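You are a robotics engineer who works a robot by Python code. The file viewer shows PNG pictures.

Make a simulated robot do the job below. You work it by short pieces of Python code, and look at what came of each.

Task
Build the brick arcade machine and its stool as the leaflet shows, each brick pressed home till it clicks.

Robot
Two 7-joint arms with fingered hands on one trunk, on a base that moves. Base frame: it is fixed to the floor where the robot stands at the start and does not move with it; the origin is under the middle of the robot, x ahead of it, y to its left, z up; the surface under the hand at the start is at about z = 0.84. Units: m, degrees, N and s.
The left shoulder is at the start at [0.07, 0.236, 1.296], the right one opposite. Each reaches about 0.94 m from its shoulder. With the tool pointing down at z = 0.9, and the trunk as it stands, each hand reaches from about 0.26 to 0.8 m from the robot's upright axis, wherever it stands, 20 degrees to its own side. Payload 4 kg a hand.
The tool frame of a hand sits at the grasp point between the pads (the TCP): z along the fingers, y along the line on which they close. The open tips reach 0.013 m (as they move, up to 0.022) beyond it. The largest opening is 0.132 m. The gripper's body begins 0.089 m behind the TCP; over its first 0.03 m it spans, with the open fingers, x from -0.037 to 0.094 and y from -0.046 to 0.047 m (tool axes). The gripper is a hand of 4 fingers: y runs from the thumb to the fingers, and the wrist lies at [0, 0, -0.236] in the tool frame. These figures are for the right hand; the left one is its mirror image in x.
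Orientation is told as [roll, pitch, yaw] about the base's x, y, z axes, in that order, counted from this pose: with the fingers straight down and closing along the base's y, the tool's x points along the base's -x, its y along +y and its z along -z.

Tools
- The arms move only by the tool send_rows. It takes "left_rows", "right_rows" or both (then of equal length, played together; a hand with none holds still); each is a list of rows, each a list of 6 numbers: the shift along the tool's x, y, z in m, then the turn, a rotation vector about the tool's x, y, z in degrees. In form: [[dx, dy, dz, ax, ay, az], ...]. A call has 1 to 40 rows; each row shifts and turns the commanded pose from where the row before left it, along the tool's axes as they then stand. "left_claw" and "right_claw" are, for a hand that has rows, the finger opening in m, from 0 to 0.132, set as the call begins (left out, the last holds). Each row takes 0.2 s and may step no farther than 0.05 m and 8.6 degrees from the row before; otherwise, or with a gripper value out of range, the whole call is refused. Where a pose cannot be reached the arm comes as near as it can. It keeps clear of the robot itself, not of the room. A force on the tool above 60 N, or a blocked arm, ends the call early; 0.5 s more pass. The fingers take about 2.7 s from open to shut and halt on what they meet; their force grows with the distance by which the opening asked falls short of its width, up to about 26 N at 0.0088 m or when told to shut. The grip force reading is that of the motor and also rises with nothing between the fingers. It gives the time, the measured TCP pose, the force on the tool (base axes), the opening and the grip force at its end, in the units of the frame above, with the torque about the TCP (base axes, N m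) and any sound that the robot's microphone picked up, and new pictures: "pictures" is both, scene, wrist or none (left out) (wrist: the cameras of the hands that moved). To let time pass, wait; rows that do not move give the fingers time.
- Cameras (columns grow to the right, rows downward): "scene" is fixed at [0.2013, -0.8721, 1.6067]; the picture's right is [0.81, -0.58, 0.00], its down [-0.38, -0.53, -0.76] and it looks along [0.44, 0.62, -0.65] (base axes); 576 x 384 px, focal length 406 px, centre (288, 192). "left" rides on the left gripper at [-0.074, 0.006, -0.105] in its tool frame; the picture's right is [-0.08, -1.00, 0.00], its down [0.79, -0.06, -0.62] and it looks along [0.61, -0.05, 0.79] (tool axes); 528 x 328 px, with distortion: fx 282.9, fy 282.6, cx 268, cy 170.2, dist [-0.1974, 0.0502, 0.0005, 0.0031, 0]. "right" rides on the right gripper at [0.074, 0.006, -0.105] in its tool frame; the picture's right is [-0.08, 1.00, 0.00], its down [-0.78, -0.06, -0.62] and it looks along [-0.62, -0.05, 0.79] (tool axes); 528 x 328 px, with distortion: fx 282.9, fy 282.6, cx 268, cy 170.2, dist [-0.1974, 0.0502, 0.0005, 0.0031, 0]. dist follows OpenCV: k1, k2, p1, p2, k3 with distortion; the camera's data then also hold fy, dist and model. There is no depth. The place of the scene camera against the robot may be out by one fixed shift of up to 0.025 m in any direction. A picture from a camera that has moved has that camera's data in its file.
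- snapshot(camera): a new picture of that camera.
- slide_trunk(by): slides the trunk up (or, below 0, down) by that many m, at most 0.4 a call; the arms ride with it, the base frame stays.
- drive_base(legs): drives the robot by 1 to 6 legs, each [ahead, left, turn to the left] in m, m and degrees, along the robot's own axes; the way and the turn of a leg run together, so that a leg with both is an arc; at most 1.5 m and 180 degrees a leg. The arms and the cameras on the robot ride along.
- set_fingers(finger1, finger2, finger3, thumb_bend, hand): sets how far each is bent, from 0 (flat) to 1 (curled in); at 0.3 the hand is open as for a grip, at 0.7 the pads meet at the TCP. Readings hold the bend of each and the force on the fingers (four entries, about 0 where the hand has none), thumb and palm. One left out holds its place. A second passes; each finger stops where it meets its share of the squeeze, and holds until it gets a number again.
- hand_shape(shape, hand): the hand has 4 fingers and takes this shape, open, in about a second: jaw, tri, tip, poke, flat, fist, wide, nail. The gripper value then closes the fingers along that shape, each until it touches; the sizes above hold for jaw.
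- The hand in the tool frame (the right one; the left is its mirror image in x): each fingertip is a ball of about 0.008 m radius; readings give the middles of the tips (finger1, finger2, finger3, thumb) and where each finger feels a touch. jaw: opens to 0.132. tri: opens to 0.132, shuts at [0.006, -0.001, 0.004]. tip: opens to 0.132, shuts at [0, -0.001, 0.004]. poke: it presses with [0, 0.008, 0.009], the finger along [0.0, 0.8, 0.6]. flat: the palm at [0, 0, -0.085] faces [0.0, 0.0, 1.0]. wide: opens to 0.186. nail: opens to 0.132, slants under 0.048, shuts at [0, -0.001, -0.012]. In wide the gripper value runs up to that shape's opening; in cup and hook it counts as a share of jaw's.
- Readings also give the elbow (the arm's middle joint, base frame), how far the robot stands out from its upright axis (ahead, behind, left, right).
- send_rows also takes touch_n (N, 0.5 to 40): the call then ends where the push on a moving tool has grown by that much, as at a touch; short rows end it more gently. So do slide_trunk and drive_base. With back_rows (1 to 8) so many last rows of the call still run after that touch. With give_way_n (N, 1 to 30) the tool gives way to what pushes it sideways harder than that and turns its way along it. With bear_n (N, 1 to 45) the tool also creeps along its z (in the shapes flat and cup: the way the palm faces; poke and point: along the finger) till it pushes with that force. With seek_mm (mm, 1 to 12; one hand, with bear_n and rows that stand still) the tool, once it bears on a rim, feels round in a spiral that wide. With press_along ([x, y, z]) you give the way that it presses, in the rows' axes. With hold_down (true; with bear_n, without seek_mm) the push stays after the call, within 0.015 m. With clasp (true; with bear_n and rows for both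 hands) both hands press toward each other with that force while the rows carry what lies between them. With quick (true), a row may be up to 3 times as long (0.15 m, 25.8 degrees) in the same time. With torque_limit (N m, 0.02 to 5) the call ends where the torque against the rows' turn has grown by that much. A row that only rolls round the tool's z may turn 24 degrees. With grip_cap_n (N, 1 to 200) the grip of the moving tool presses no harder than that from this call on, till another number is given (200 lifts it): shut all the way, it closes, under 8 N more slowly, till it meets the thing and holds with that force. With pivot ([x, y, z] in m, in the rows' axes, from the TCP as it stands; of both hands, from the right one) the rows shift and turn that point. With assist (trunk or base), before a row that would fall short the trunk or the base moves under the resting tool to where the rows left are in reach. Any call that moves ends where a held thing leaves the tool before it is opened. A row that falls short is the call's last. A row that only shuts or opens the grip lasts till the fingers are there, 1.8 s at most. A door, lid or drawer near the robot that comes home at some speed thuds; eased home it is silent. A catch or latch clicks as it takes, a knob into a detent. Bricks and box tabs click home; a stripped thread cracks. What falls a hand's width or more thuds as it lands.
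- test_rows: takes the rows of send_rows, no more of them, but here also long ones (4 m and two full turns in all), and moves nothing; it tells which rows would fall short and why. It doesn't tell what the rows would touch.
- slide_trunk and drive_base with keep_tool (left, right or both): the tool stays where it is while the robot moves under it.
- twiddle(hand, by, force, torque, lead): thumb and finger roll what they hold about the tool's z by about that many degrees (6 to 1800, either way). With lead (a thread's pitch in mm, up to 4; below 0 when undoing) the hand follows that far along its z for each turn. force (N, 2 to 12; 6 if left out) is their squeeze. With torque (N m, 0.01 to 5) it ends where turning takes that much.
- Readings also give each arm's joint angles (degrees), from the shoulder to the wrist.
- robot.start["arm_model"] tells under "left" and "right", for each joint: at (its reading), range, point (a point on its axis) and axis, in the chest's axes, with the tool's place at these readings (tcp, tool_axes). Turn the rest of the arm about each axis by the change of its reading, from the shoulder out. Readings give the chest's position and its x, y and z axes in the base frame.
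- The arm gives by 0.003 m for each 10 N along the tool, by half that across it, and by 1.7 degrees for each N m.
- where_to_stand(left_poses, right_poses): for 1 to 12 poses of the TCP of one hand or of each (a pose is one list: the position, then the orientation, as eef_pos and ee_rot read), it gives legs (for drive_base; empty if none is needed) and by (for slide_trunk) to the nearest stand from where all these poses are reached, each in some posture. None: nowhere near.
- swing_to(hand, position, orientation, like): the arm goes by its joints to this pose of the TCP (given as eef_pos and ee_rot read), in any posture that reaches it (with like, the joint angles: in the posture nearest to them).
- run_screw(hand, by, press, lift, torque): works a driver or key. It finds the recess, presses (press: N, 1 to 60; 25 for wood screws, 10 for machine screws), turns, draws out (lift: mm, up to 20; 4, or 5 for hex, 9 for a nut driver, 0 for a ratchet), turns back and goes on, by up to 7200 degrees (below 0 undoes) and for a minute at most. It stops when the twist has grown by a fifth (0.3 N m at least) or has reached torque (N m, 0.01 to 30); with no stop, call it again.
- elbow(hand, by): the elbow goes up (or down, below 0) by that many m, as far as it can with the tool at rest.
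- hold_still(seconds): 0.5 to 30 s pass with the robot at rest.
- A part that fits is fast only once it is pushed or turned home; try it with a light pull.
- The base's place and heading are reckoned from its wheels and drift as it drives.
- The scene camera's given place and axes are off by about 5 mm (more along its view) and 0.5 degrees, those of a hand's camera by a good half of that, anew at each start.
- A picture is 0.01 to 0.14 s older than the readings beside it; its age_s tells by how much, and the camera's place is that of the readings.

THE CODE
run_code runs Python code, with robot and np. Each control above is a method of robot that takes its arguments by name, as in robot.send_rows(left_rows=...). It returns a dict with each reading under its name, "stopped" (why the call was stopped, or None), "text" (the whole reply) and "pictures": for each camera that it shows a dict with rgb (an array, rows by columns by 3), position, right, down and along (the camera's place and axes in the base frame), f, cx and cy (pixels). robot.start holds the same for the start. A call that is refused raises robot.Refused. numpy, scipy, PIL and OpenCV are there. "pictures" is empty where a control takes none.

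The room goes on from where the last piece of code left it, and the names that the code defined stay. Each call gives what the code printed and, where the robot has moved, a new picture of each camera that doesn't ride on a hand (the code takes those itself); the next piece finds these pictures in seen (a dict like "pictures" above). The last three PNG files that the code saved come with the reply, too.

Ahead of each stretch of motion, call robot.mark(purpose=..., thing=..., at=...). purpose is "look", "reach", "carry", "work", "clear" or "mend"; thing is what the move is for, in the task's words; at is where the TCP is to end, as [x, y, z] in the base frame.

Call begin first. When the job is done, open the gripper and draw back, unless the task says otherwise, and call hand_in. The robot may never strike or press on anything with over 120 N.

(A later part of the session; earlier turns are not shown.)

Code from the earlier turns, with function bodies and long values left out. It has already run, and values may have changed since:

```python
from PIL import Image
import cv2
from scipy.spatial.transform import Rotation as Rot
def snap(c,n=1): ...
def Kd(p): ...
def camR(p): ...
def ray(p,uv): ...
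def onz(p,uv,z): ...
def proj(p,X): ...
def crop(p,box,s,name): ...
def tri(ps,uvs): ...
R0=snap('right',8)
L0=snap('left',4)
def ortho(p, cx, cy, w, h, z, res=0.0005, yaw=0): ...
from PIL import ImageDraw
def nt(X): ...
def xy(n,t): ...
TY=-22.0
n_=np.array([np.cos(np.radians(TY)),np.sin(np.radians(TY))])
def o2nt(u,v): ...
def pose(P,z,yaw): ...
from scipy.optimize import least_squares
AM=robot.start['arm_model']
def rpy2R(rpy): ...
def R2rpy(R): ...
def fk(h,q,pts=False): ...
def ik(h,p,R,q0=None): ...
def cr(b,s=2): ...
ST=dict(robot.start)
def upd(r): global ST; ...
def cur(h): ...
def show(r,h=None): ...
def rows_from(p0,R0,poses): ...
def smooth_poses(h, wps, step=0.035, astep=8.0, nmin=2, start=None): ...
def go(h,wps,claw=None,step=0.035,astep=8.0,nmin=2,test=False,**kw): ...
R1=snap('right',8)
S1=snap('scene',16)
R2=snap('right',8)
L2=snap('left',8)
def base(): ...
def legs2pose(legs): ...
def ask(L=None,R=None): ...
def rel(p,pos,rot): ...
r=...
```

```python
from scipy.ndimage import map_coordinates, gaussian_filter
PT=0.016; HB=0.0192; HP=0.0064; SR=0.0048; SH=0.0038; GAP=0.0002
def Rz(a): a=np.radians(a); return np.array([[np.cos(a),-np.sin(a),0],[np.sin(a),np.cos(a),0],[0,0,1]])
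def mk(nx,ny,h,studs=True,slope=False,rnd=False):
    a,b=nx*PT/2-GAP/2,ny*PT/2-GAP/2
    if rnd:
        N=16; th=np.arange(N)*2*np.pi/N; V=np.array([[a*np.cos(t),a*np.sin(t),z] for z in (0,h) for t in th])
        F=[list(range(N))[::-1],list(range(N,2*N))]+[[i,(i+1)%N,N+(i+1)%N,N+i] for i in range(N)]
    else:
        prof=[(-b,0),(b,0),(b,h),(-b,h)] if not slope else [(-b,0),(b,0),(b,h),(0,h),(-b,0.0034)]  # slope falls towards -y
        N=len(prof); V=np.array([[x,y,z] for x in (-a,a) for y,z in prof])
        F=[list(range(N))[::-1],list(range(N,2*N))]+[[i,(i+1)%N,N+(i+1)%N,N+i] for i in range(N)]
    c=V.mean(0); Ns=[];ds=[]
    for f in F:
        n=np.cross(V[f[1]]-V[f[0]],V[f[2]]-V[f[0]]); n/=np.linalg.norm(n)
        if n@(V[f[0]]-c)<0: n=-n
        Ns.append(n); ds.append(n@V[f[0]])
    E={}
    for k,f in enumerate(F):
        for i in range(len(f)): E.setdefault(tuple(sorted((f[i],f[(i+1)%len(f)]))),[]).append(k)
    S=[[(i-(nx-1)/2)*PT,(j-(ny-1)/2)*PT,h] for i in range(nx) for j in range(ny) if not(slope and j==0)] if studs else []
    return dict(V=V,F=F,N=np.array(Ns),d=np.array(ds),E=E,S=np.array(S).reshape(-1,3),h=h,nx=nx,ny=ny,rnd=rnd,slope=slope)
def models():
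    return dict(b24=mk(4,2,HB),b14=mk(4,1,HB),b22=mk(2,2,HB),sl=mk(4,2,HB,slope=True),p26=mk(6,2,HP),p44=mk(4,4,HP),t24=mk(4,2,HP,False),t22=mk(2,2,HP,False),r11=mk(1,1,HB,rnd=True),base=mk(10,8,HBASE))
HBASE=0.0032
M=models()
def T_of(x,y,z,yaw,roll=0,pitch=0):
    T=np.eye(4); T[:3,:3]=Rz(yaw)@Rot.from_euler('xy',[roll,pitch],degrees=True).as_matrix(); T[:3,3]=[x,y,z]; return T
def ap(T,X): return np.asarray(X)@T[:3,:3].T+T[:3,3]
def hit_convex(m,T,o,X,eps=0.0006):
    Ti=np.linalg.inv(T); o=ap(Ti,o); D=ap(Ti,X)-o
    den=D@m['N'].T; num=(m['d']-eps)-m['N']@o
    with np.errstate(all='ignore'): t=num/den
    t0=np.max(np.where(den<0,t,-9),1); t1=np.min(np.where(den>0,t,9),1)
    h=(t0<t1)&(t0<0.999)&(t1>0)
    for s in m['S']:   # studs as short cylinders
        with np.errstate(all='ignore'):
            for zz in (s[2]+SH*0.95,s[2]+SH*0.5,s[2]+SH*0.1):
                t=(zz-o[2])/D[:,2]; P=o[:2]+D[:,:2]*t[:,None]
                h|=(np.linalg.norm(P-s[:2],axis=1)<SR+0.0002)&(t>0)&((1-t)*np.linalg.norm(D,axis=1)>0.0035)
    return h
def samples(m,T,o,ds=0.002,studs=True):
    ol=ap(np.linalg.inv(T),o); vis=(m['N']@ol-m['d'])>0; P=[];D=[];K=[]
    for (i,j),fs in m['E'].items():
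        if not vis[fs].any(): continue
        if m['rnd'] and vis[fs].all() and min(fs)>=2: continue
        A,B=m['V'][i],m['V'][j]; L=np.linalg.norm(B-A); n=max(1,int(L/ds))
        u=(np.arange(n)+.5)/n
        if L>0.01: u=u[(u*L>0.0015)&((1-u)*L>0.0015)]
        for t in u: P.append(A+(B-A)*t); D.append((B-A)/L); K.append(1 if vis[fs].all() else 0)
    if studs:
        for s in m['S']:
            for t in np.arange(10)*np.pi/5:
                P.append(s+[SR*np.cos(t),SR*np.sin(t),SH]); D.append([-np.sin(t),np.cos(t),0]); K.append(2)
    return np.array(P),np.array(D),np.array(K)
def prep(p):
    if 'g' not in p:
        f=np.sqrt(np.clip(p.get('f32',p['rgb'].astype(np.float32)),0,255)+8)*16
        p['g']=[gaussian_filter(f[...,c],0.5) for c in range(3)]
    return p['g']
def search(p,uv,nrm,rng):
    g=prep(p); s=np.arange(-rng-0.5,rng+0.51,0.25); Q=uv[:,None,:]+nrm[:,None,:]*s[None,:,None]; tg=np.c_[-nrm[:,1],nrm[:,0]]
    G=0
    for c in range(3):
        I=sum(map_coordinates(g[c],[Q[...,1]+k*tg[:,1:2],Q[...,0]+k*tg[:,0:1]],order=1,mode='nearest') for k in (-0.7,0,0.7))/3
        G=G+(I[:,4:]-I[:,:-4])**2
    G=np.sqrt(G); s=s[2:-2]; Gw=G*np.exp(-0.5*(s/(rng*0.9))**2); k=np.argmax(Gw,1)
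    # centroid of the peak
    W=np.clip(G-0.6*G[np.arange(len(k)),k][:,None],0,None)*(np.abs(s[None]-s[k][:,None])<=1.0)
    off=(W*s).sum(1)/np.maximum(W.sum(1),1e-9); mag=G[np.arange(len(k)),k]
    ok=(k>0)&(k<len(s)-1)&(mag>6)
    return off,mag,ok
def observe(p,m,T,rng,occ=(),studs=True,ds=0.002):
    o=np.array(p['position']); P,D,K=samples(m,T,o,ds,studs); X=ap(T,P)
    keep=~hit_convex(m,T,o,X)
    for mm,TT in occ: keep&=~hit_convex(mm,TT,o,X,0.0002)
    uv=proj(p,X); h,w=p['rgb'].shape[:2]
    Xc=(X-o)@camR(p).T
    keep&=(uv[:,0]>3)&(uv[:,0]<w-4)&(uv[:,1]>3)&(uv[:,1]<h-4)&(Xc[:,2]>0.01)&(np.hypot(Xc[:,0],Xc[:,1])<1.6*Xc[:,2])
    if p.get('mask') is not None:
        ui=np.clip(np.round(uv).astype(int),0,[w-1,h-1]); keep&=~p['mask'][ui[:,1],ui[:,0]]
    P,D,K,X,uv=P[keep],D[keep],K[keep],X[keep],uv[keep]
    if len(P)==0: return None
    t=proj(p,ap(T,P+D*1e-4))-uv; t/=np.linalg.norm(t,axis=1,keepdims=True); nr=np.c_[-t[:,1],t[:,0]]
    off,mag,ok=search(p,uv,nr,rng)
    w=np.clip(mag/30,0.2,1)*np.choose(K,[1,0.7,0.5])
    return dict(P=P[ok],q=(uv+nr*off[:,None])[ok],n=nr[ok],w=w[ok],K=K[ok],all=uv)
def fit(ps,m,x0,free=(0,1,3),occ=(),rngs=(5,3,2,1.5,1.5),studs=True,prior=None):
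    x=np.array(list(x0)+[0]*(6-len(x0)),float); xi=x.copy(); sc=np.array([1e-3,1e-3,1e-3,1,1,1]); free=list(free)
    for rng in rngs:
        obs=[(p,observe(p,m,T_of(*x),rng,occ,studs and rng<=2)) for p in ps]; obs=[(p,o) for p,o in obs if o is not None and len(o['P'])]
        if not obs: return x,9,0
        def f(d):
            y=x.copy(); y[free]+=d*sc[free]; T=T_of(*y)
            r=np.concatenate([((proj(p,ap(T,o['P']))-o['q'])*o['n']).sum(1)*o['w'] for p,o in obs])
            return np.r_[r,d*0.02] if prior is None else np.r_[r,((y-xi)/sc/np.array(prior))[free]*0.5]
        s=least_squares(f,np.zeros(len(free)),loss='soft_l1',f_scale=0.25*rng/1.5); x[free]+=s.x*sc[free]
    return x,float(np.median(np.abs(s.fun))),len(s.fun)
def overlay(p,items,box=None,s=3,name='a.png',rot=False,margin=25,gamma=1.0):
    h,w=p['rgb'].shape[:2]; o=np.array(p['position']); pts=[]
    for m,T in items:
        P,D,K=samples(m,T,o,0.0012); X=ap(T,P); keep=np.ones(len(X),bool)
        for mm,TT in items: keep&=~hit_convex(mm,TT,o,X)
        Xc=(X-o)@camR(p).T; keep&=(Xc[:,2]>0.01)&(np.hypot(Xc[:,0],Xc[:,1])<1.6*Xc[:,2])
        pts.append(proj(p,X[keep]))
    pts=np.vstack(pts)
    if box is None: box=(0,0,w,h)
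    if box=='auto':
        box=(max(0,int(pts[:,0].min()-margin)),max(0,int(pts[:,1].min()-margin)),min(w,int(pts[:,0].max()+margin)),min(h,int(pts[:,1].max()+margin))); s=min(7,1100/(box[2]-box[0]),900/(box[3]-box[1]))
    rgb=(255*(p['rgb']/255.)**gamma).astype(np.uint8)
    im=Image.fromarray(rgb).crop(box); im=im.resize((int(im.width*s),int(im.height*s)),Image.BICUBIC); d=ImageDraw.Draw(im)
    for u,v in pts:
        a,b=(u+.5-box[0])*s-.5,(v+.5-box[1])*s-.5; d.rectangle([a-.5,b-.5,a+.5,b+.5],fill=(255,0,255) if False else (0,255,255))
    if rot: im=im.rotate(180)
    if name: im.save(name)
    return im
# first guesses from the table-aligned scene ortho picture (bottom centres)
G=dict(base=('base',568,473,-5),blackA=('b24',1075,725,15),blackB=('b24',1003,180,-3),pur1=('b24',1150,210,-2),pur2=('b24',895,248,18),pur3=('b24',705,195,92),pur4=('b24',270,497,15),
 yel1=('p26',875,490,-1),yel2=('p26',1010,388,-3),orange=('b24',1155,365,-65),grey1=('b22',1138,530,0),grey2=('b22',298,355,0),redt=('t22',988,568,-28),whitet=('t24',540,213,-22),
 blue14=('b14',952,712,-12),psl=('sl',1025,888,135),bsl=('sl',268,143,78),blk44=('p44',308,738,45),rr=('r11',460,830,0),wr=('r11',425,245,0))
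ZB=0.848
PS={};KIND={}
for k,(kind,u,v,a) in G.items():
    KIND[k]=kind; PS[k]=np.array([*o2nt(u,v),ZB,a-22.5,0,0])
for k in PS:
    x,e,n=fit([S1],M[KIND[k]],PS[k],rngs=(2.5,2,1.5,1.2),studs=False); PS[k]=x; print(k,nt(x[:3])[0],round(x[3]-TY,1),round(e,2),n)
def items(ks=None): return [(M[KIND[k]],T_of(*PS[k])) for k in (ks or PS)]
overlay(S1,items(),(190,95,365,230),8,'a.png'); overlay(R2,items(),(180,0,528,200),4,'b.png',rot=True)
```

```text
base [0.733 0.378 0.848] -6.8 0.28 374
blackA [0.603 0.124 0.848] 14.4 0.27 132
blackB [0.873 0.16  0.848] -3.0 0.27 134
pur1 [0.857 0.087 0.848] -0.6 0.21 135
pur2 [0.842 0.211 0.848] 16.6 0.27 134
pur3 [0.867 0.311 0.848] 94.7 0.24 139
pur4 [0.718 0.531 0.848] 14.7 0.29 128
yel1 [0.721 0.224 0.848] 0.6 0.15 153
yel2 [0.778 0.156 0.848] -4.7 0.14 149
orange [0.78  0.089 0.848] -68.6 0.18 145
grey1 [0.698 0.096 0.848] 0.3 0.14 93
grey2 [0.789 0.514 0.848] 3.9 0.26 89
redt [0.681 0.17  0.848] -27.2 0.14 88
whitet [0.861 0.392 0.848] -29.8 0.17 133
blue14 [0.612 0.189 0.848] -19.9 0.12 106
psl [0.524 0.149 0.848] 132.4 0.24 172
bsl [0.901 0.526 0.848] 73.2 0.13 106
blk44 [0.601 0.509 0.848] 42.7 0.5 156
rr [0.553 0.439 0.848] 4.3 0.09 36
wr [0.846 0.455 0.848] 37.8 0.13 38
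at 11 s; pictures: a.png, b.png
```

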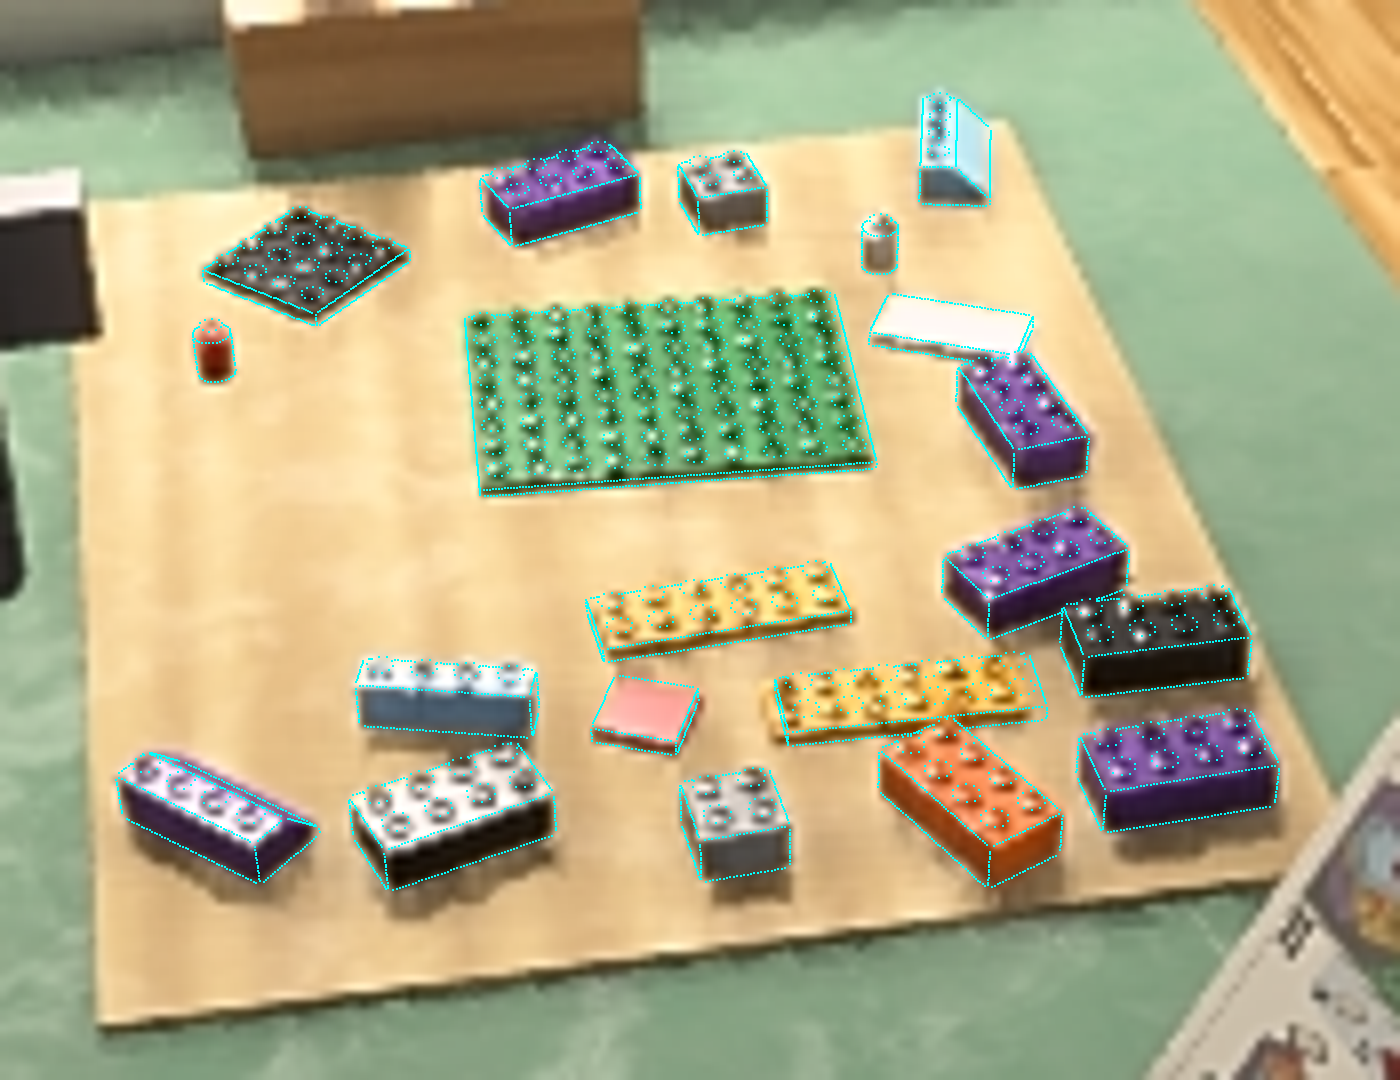

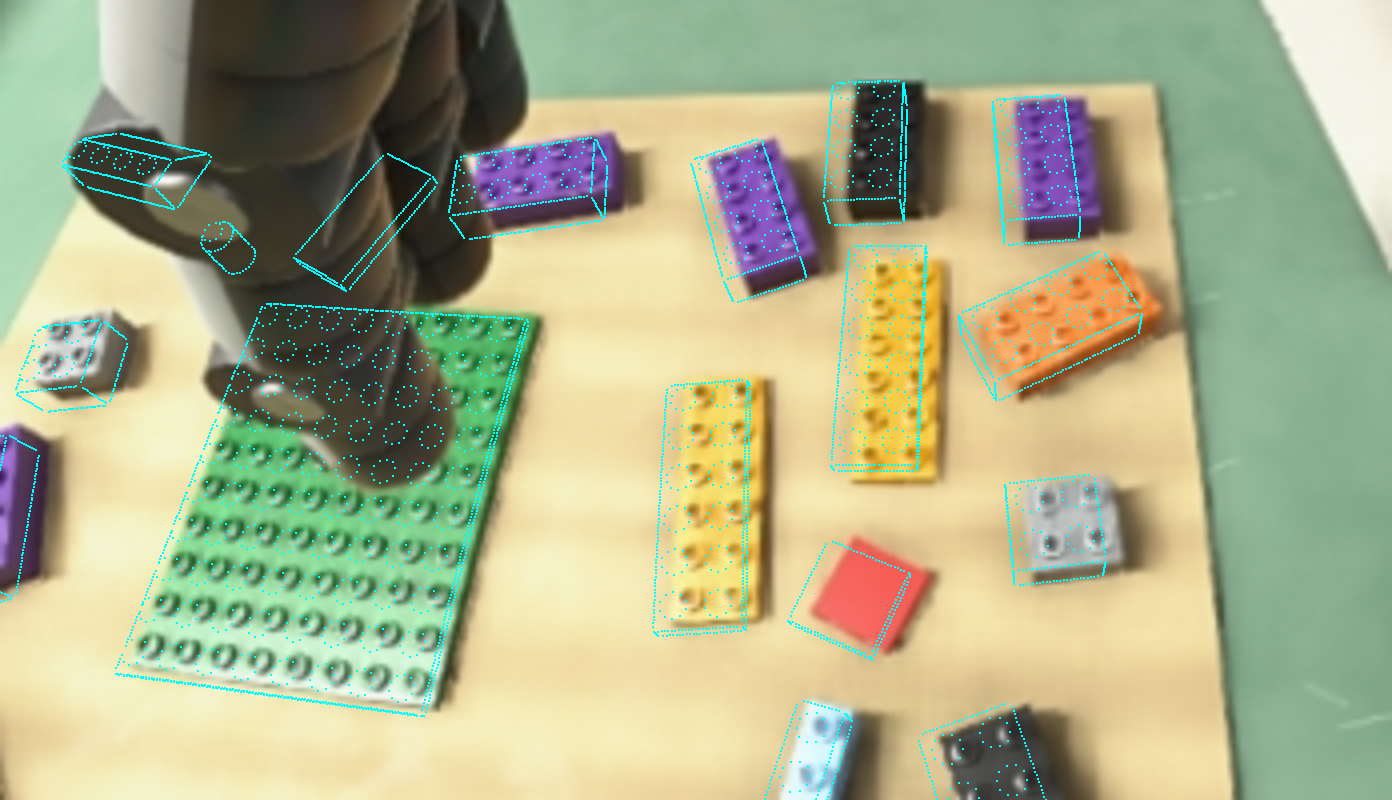

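```python
def polymask(polys,sc=1):
    m=np.zeros((328,528),np.uint8)
    for P in polys: cv2.fillPoly(m,[np.int32(np.array(P)*sc)],1)
    return m>0
OPEN_R=polymask([[(200,300),(240,278),(285,295),(290,400),(365,656),(160,656),(140,450),(165,340)],[(820,160),(880,145),(960,190),(1030,310),(1005,656),(730,656),(790,500),(785,330)]],0.5)
for p in (R0,R1,R2): p['mask']=OPEN_R
def cam_corr(p,d):
    # d: shift (m) and rotation vector (deg) in the camera's own axes
    q=dict(p); R=camR(p); q['position']=np.array(p['position'])+R.T@d[:3]
    R=(R.T@Rot.from_rotvec(d[3:],degrees=True).as_matrix()).T; q['right'],q['down'],q['along']=R; return q
def fitcam(p,ks,rngs=(7,5,3,2,1.5),prior=(0.01,0.01,0.01,0.5,0.5,0.5),d0=None,studs=True):
    prep(p); d=np.zeros(6) if d0 is None else np.array(d0,float); pr=np.array(prior); sc=np.array([1e-3]*3+[.1]*3)
    for rng in rngs:
        q=cam_corr(p,d); obs=[]
        for k in ks:
            o=observe(q,M[KIND[k]],T_of(*PS[k]),rng,[it for kk,it in zip(PS,items()) if kk!=k and np.linalg.norm(PS[kk][:2]-PS[k][:2])<0.1],studs and rng<=2)
            if o and len(o['P']): o['X']=ap(T_of(*PS[k]),o['P']); obs.append(o)
        X,Q,N,W=[np.concatenate([o[a] for o in obs]) for a in ('X','q','n','w')]
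        s=least_squares(lambda e:np.r_[((proj(cam_corr(p,e*sc),X)-Q)*N).sum(1)*W,e*sc/pr*0.5],d/sc,loss='soft_l1',f_scale=0.25*rng/1.5); d=s.x*sc
    return d,np.median(np.abs(s.fun))
PS['yel2'][:2]-=0.004*n_
PS['yel2']=fit([S1],M['p26'],PS['yel2'],rngs=(1.5,1.2,1.2),studs=False,occ=items(['orange']))[0]
for p in (R0,R1,R2):
    d,e=fitcam(p,list(PS),d0=None); print(np.round(d[:3]*1000,1),np.round(d[3:],2),e, 'world shift',np.round((camR(p).T@d[:3])*1000,1)); p['d']=d
overlay(cam_corr(R2,R2['d']),items(),(180,0,528,200),4,'b.png',rot=True)
overlay(cam_corr(R0,R0['d']),items(),(200,40,440,280),5,'a.png',rot=True)
```

```text
[6.5 3.  1.1] [-0.23 -0.2  -0.35] 0.274691819340586 world shift [3.5 6.2 1. ]
[10.9  6.2 -9.2] [-0.29 -0.54 -1.2 ] 0.20296833980032242 world shift [ 4.4 10.  11.1]
[ 8.6  0.8 -1.1] [ 0.03  0.06 -0.75] 0.26192859944751823 world shift [4.  7.6 1.4]
at 11 s; pictures: b.png, a.png
```

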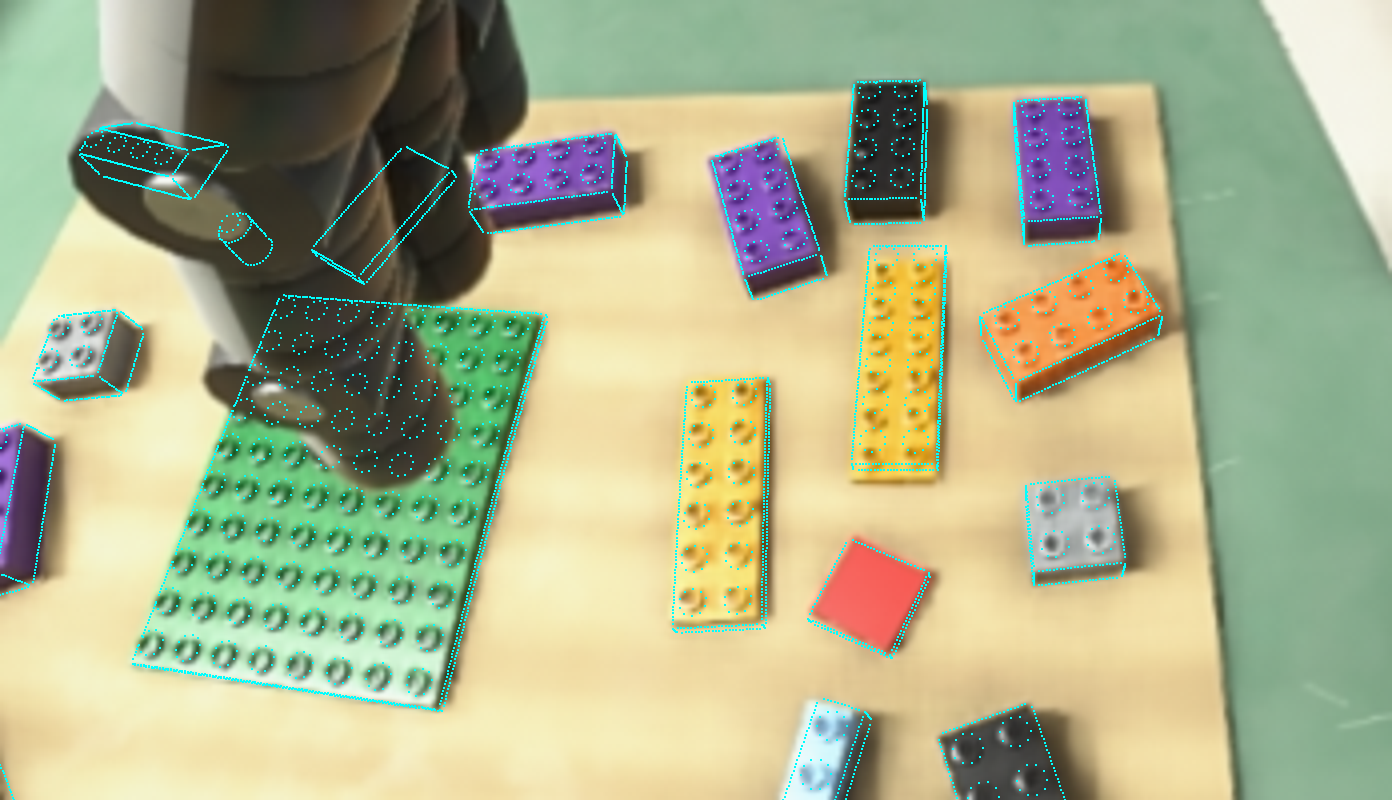

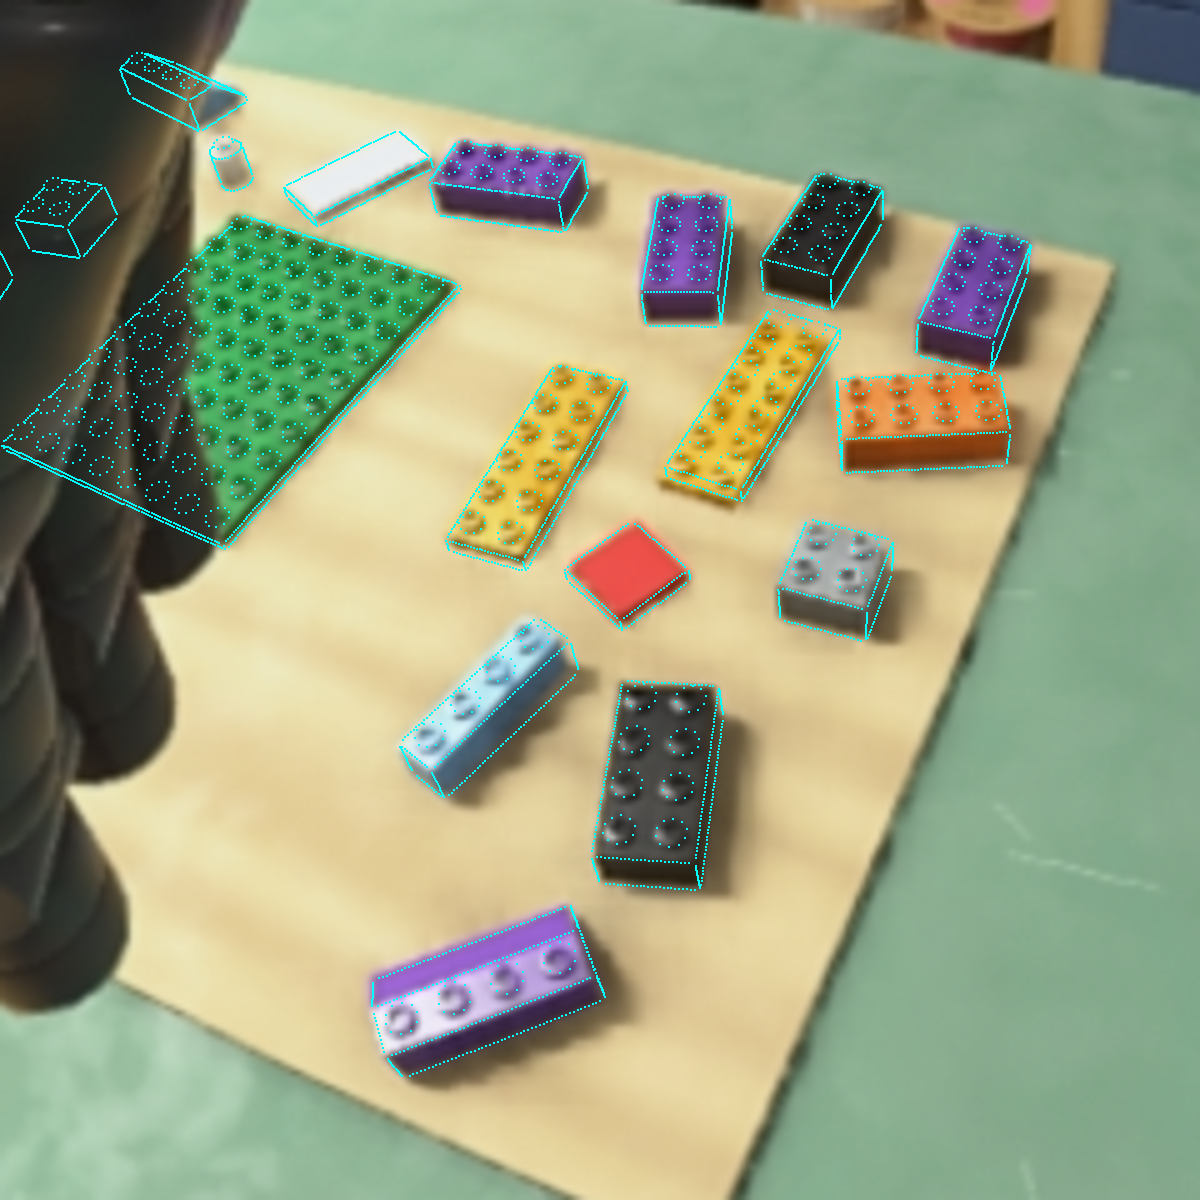

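```python
for k in PS: PS[k][:3]-=np.array([0.004,0.0076,0.0014])
ZB=0.8466
PS['yel2'][:2]-=0.005*n_
q=cam_corr(R2,np.zeros(6))
def rod(a,t):
    K=np.array([[0,-a[2],a[1]],[a[2],0,-a[0]],[-a[1],a[0],0]]); return np.eye(3)+np.sin(t)*K+(1-np.cos(t))*K@K
AX={h:(np.array(AM[h]['axis'])/np.linalg.norm(AM[h]['axis'],axis=1,keepdims=True),np.array(AM[h]['point']),np.array(AM[h]['at']),np.array(AM[h]['range'])) for h in AM}
def fkj(h,q):
    A,Pn,at,rg=AX[h]; R=np.eye(3); t=np.zeros(3); P=[];Z=[]
    for i in range(7):
        P.append(R@Pn[i]+t); Z.append(R@A[i]); Ri=rod(A[i],np.radians(q[i]-at[i])); t=t+R@(Pn[i]-Ri@Pn[i]); R=R@Ri
    p=R@np.array(AM[h]['tcp'])+t; P=np.array(P);Z=np.array(Z)
    return p,R@np.array(AM[h]['tool_axes']).T,np.vstack([np.cross(Z,p-P).T,Z.T]),P
def ik2(h,pw,Rw,dz=0,q0=None,bp=None):
    C=np.array(ST['chest axes']).T; c=np.array(ST['chest position'])+[0,0,dz]
    if bp is not None: c[:2]=bp[:2]; C=Rz(bp[2])
    p=C.T@(np.array(pw)-c); R=C.T@Rw; rg=AX[h][3].copy(); rg[6]=[-500,500]; rg[3,0]=15
    q0=np.clip(np.array(AX[h][2] if q0 is None else q0,float),rg[:,0]+.1,rg[:,1]-.1); w=np.array([1000]*3+[300]*3)
    def f(q):
        pp,RR,J,P=fkj(h,q); return np.r_[np.r_[pp-p,Rot.from_matrix(RR@R.T).as_rotvec()]*w,(q-q0)*0.002]
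    def jac(q): return np.vstack([fkj(h,q)[2]*w[:,None]*np.pi/180,np.eye(7)*0.002])
    s=least_squares(f,q0,jac,bounds=(rg[:,0],rg[:,1]),max_nfev=60)
    return s.x,np.linalg.norm(s.fun[:6]),fkj(h,s.x)[3]@C.T+c
def mpos(u,v,z=0):
    # model frame: u rows from the back (far) edge, v columns from the left; z above the baseplate's top
    return ap(T_of(*PS['base']),[(5-u)*PT,(4-v)*PT,HBASE+z])
tests=[('right',k,PS[k][:2],ZB+0.018) for k in ['blackB','pur1','pur3','psl','whitet']]+[('left',k,PS[k][:2],ZB+0.018) for k in ['bsl','wr','whitet','rr','pur3']]
for h in ['right','left']:
    tests+=[(h,'back',mpos(2,3)[:2],ZB+0.02),(h,'backhi',mpos(2,4)[:2],ZB+0.16),(h,'stool',mpos(9,4)[:2],ZB+0.02)]
tests+=[('right','pslhi',PS['psl'][:2],ZB+0.12),('left','bslhi',PS['bsl'][:2],ZB+0.10)]
for h,k,P,z in tests:
    s=''
    for dz in [0,-0.08,-0.14,-0.2,-0.26]:
        q,e,Pp=ik2(h,[*P,z],rpy2R([0,0,-23]),dz); s+=f'{e:4.0f} (j4 {q[3]:3.0f}) '
    print(h,k.ljust(7),s)
```

```text
right blackB     0 (j4  35)    0 (j4  45)    0 (j4  50)    0 (j4  52)    0 (j4  46) 
right pur1       0 (j4  50)    0 (j4  57)    0 (j4  59)    0 (j4  59)    0 (j4  58) 
right pur3       9 (j4  22)    0 (j4  27)    0 (j4  36)    1 (j4  33)    7 (j4  37) 
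right psl        0 (j4 131)    0 (j4 138)    0 (j4 142)    0 (j4 143)    0 (j4 141) 
right whitet    37 (j4  36)   29 (j4  41)   26 (j4  44)   25 (j4  45)   27 (j4  45) 
left bsl        0 (j4  26)    0 (j4  38)    0 (j4  40)    0 (j4  42)    0 (j4  41) 
left wr         0 (j4  59)    0 (j4  65)    0 (j4  67)    0 (j4  66)    0 (j4  63) 
left whitet     0 (j4  48)    0 (j4  55)    0 (j4  55)    0 (j4  56)    0 (j4  53) 
left rr         0 (j4 128)    0 (j4 135)    0 (j4 138)    0 (j4 139)    0 (j4 138) 
left pur3       0 (j4  28)    0 (j4  32)    0 (j4  34)    0 (j4  40)    0 (j4  40) 
right back       0 (j4  34)    0 (j4  44)    0 (j4  48)    0 (j4  50)    0 (j4  48) 
right backhi     0 (j4  54)    0 (j4  54)    0 (j4  51)    0 (j4  52)    0 (j4  52) 
right stool      0 (j4  77)    0 (j4  82)    0 (j4  84)    0 (j4  85)    0 (j4  83) 
left back       0 (j4  76)    0 (j4  82)    0 (j4  83)    0 (j4  83)    0 (j4  80) 
left backhi     0 (j4  82)    0 (j4  81)    0 (j4  78)    0 (j4  74)    0 (j4  67) 
left stool      0 (j4 103)    0 (j4 109)    0 (j4 111)    0 (j4 111)    0 (j4 110) 
right pslhi      0 (j4 140)    0 (j4 143)    0 (j4 142)    0 (j4 139)    0 (j4 133) 
left bslhi      0 (j4  38)    0 (j4  41)    0 (j4  41)    2 (j4  33)   17 (j4  37)
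at 11 s; pictures: none, as the robot has not moved
```

```python
YAW={'left':-23.3,'right':-23.2}
def tst(h,wps):
    p,R=cur(h); rows=[]; y=YAW[h]
    for w in wps:
        n=int(np.ceil(max(abs(w[3]-y)/90,1)))
        for i in range(1,n+1):
            q=p+(np.array(w[:3])-p)/(n-i+1); Q=rpy2R([0,0,y+(w[3]-y)*i/n]); rows+=rows_from(p,R,[(q,Q)]); p,R=q,Q
        y=w[3]
    r=robot.test_rows(**{h+'_rows':rows}); print(r['text'].split('\n')[0:-1])
by=PS['base'][3]; print(by, nt(mpos(3,4)))
tst('right',[[*PS['blackA'][:2],0.95,-8],[*PS['blackA'][:2],0.865,-8],[*mpos(3,3)[:2],0.93,by],[*mpos(3,3)[:2],0.865,by],[*mpos(2,4)[:2],0.88,by],[*mpos(2,4)[:2],1.02,by],[*mpos(4,3)[:2],0.90,by+90],[*mpos(3,2)[:2],0.90,by+90]])
tst('right',[[*PS['blackB'][:2],0.95,65],[*PS['blackB'][:2],0.865,65],[*PS['pur3'][:2],0.95,-18],[*PS['pur3'][:2],0.865,-18]])
```

```text
-28.76556917035239 [[0.764 0.366 0.85 ]]
['every row is in reach']
['right hand would fall short: row 4 (row 4: joint 2, 3 at its end (1 is at the shoulder); short by 0.041 m and 0.0 degrees; another posture of the arm reaches the last pose; with assist the robot looks for a place from which the rows are in reach)']
at 11 s; pictures: scene
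```

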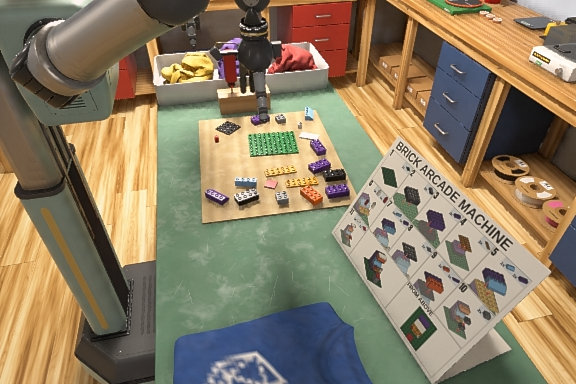

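```python
P=PS['blackA']
robot.mark(purpose='reach',thing='first black 2x4 brick',at=[P[0],P[1],ZB+0.018])
r=upd(robot.slide_trunk(by=-0.08)); show(r)
r=go('right',[[P[0],P[1],ZB+0.085,P[3]]],claw=0.05); show(r,'right'); print(r['right_fingertips'],r['right_bend'])
def look(h,n=6,tag=None):
    p=snap(h,n); p['tcp']=np.array(ST[h+'_eef_pos']); p['rot']=np.array(ST[h+'_ee_rot']); p['tips']=np.array(ST[h+'_fingertips']); p['hand']=h; p['shape']=ST[h+'_shape']; p['bend']=np.array(ST[h+'_bend']); p['tag']=tag
    LOG.append(p); return p
LOG=[]
A1=look('right',tag='hover blackA')
overlay(A1,items(),None,3,'a.png',rot=True)
```

```text
t 13.0 stopped None
left eef_pos=[0.7038, 0.328, 1.083] ee_rot=[0.0, 0.1, -23.3] ft_force=[-1.1, -0.2, -0.5] torque=[0.03, -0.03, -0.03] gripper_width=0.1318 grip_force=0.0 finger forces=[0.0, 0.1, 0.0, 0.0, 0.0, 0.1] joint angles=[158.3, 61.8, -125.6, 142.5, -84.6, 38.6, -107.2]
right eef_pos=[0.6394, -0.1417, 1.0731] ee_rot=[0.1, 0.1, -23.2] ft_force=[-1.0, 0.2, 0.2] torque=[0.01, -0.02, -0.03] gripper_width=0.1319 grip_force=0.0 finger forces=[0.0, 0.1, 0.1, 0.0, 0.1, 0.0] joint angles=[127.5, 36.9, -105.8, 116.5, -83.7, 29.7, 77.0]
  > stops so far: 1
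t 15.4 stopped None
right eef_pos=[0.6027, -0.1175, 0.9317] ee_rot=[0.0, 0.1, -7.8] ft_force=[-0.1, -0.5, 0.4] torque=[-0.02, 0.01, -0.02] gripper_width=0.045 grip_force=0.1 finger forces=[0.0, 0.0, 0.1, 0.1, 0.0, 0.0] joint angles=[119.9, 35.5, -120.0, 129.0, -66.0, 11.4, 73.9]
  > right joints allow a turn about the tool's z of: [100.0, -250.0]
  > stops so far: 1
[[0.0231, 0.0294, 0.0055], [-0.0001, 0.0289, 0.0049], [-0.023, 0.0286, 0.0045], [0.0, -0.0302, 0.0032]] [0.57, 0.57, 0.57, 0.56]
at 15 s; pictures: scene, a.png
```

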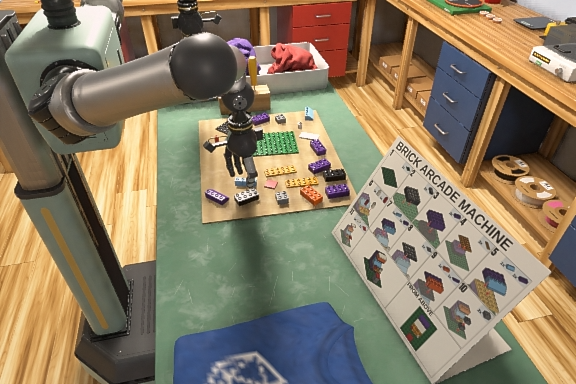

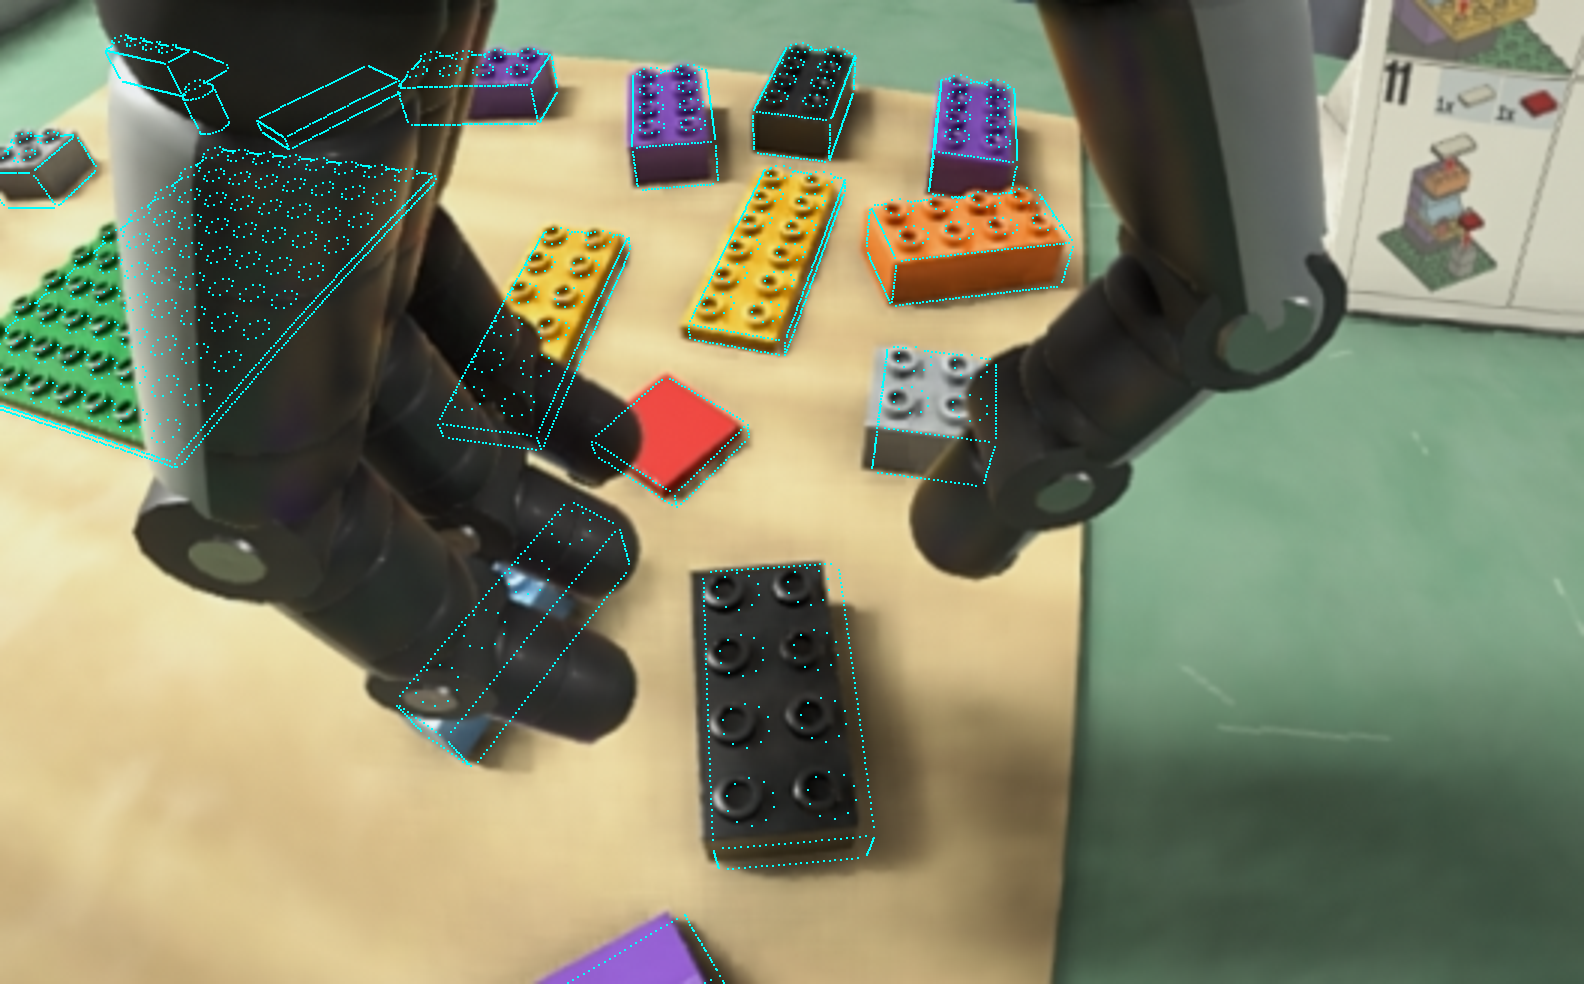

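```python
def nomcam(h):
    # camera in the tool frame, mean of the readings so far
    Ps=[];Rs=[]
    for p in LOG+PRE:
        if p['hand']==h:
            R=rpy2R(p['rot']); Ps.append(R.T@(p['position']-p['tcp'])); Rs.append(camR(p)@R)
    Rm=Rot.from_matrix(np.array(Rs)).mean().as_matrix()
    return np.mean(Ps,0),Rm,np.std(Ps,0),len(Ps)
for p,h,a,b in [(R0,'right',robot.start['right_eef_pos'],robot.start['right_ee_rot']),(R1,'right',[0.3527, -0.3318, 1.1533],[0.0, 0.1, -23.2]),(R2,'right',[0.6414, -0.1413, 1.1518],[0.1, 0.1, -23.2]),(L0,'left',robot.start['left_eef_pos'],robot.start['left_ee_rot']),(L2,'left',[0.7038, 0.3281, 1.1617],[0.0, 0.1, -23.3])]:
    p['hand']=h;p['tcp']=np.array(a);p['rot']=np.array(b)
PRE=[R0,R1,R2,L0,L2]
print(nomcam('right'))
def toolcam(p,HE=None):
    c,R=(nomcam(p['hand'])[:2] if HE is None else HE); q=dict(p); q['position']=c; q['right'],q['down'],q['along']=R; return q
tc=toolcam(A1)
def onx(p,uv,x):
    v=ray(p,uv)[0]; o=p['position']; return np.round(o+v*(x-o[0])/v[0],4)
def un(u,v): return [528-u/3-.5,328-v/3-.5]
print('open finger',onx(tc,un(147,540),0.032),onx(tc,un(215,685),0.031),'thumb',onx(tc,un(1285,325),0.009),onx(tc,un(1270,480),0.008))
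print('45mm finger',onx(tc,un(226,562),0.032),onx(tc,un(430,700),0.031),'thumb',onx(tc,un(1265,342),0.009),onx(tc,un(1063,492),0.008))
def draw_balls(p,tc,balls,s=3,name='a.png',rot=True,im=None):
    im=Image.fromarray((255*(p['rgb']/255.)**0.6).astype(np.uint8)).resize((528*s,328*s),Image.BICUBIC); d=ImageDraw.Draw(im)
    for c,rad in balls:
        c=np.array(c); v=c-tc['position']; L=np.linalg.norm(v); v/=L; a=np.cross(v,[1,0,0]); a/=np.linalg.norm(a); b=np.cross(v,a)
        th=np.linspace(0,2*np.pi,40); uv=proj(tc,c+rad*(np.outer(np.cos(th),a)+np.outer(np.sin(th),b)))
        for u,w in uv: d.rectangle([(u+.5)*s-1,(w+.5)*s-1,(u+.5)*s,(w+.5)*s],fill=(0,255,255))
    (im.rotate(180) if rot else im).save(name)
draw_balls(A1,tc,[(t,0.008) for t in A1['tips']])
draw_balls(R1,tc,[(t,0.008) for t in robot.start['right_fingertips']],name='b.png')
crop(seen['scene'],(195,60,285,210),7,'c.png')
```

```text
(array([ 0.07477998,  0.0051339 , -0.10509498]), array([[-7.80525752e-02,  9.96949202e-01,  2.89330992e-04],
       [-7.84582578e-01, -6.12470281e-02, -6.16991879e-01],
       [-6.15091841e-01, -4.83848091e-02,  7.86969464e-01]]), array([0.00107885, 0.00054865, 0.00056424]), 4)
open finger [ 0.032   0.0604 -0.0459] [ 0.031   0.0728 -0.0125] thumb [ 0.009  -0.0606 -0.0432] [ 0.008  -0.0753 -0.0101]
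45mm finger [ 0.032   0.0543 -0.0416] [ 0.031   0.0458 -0.0066] thumb [ 0.009  -0.059  -0.0405] [ 0.008  -0.0406 -0.011 ]
at 15 s; pictures: a.png, b.png, c.png
```

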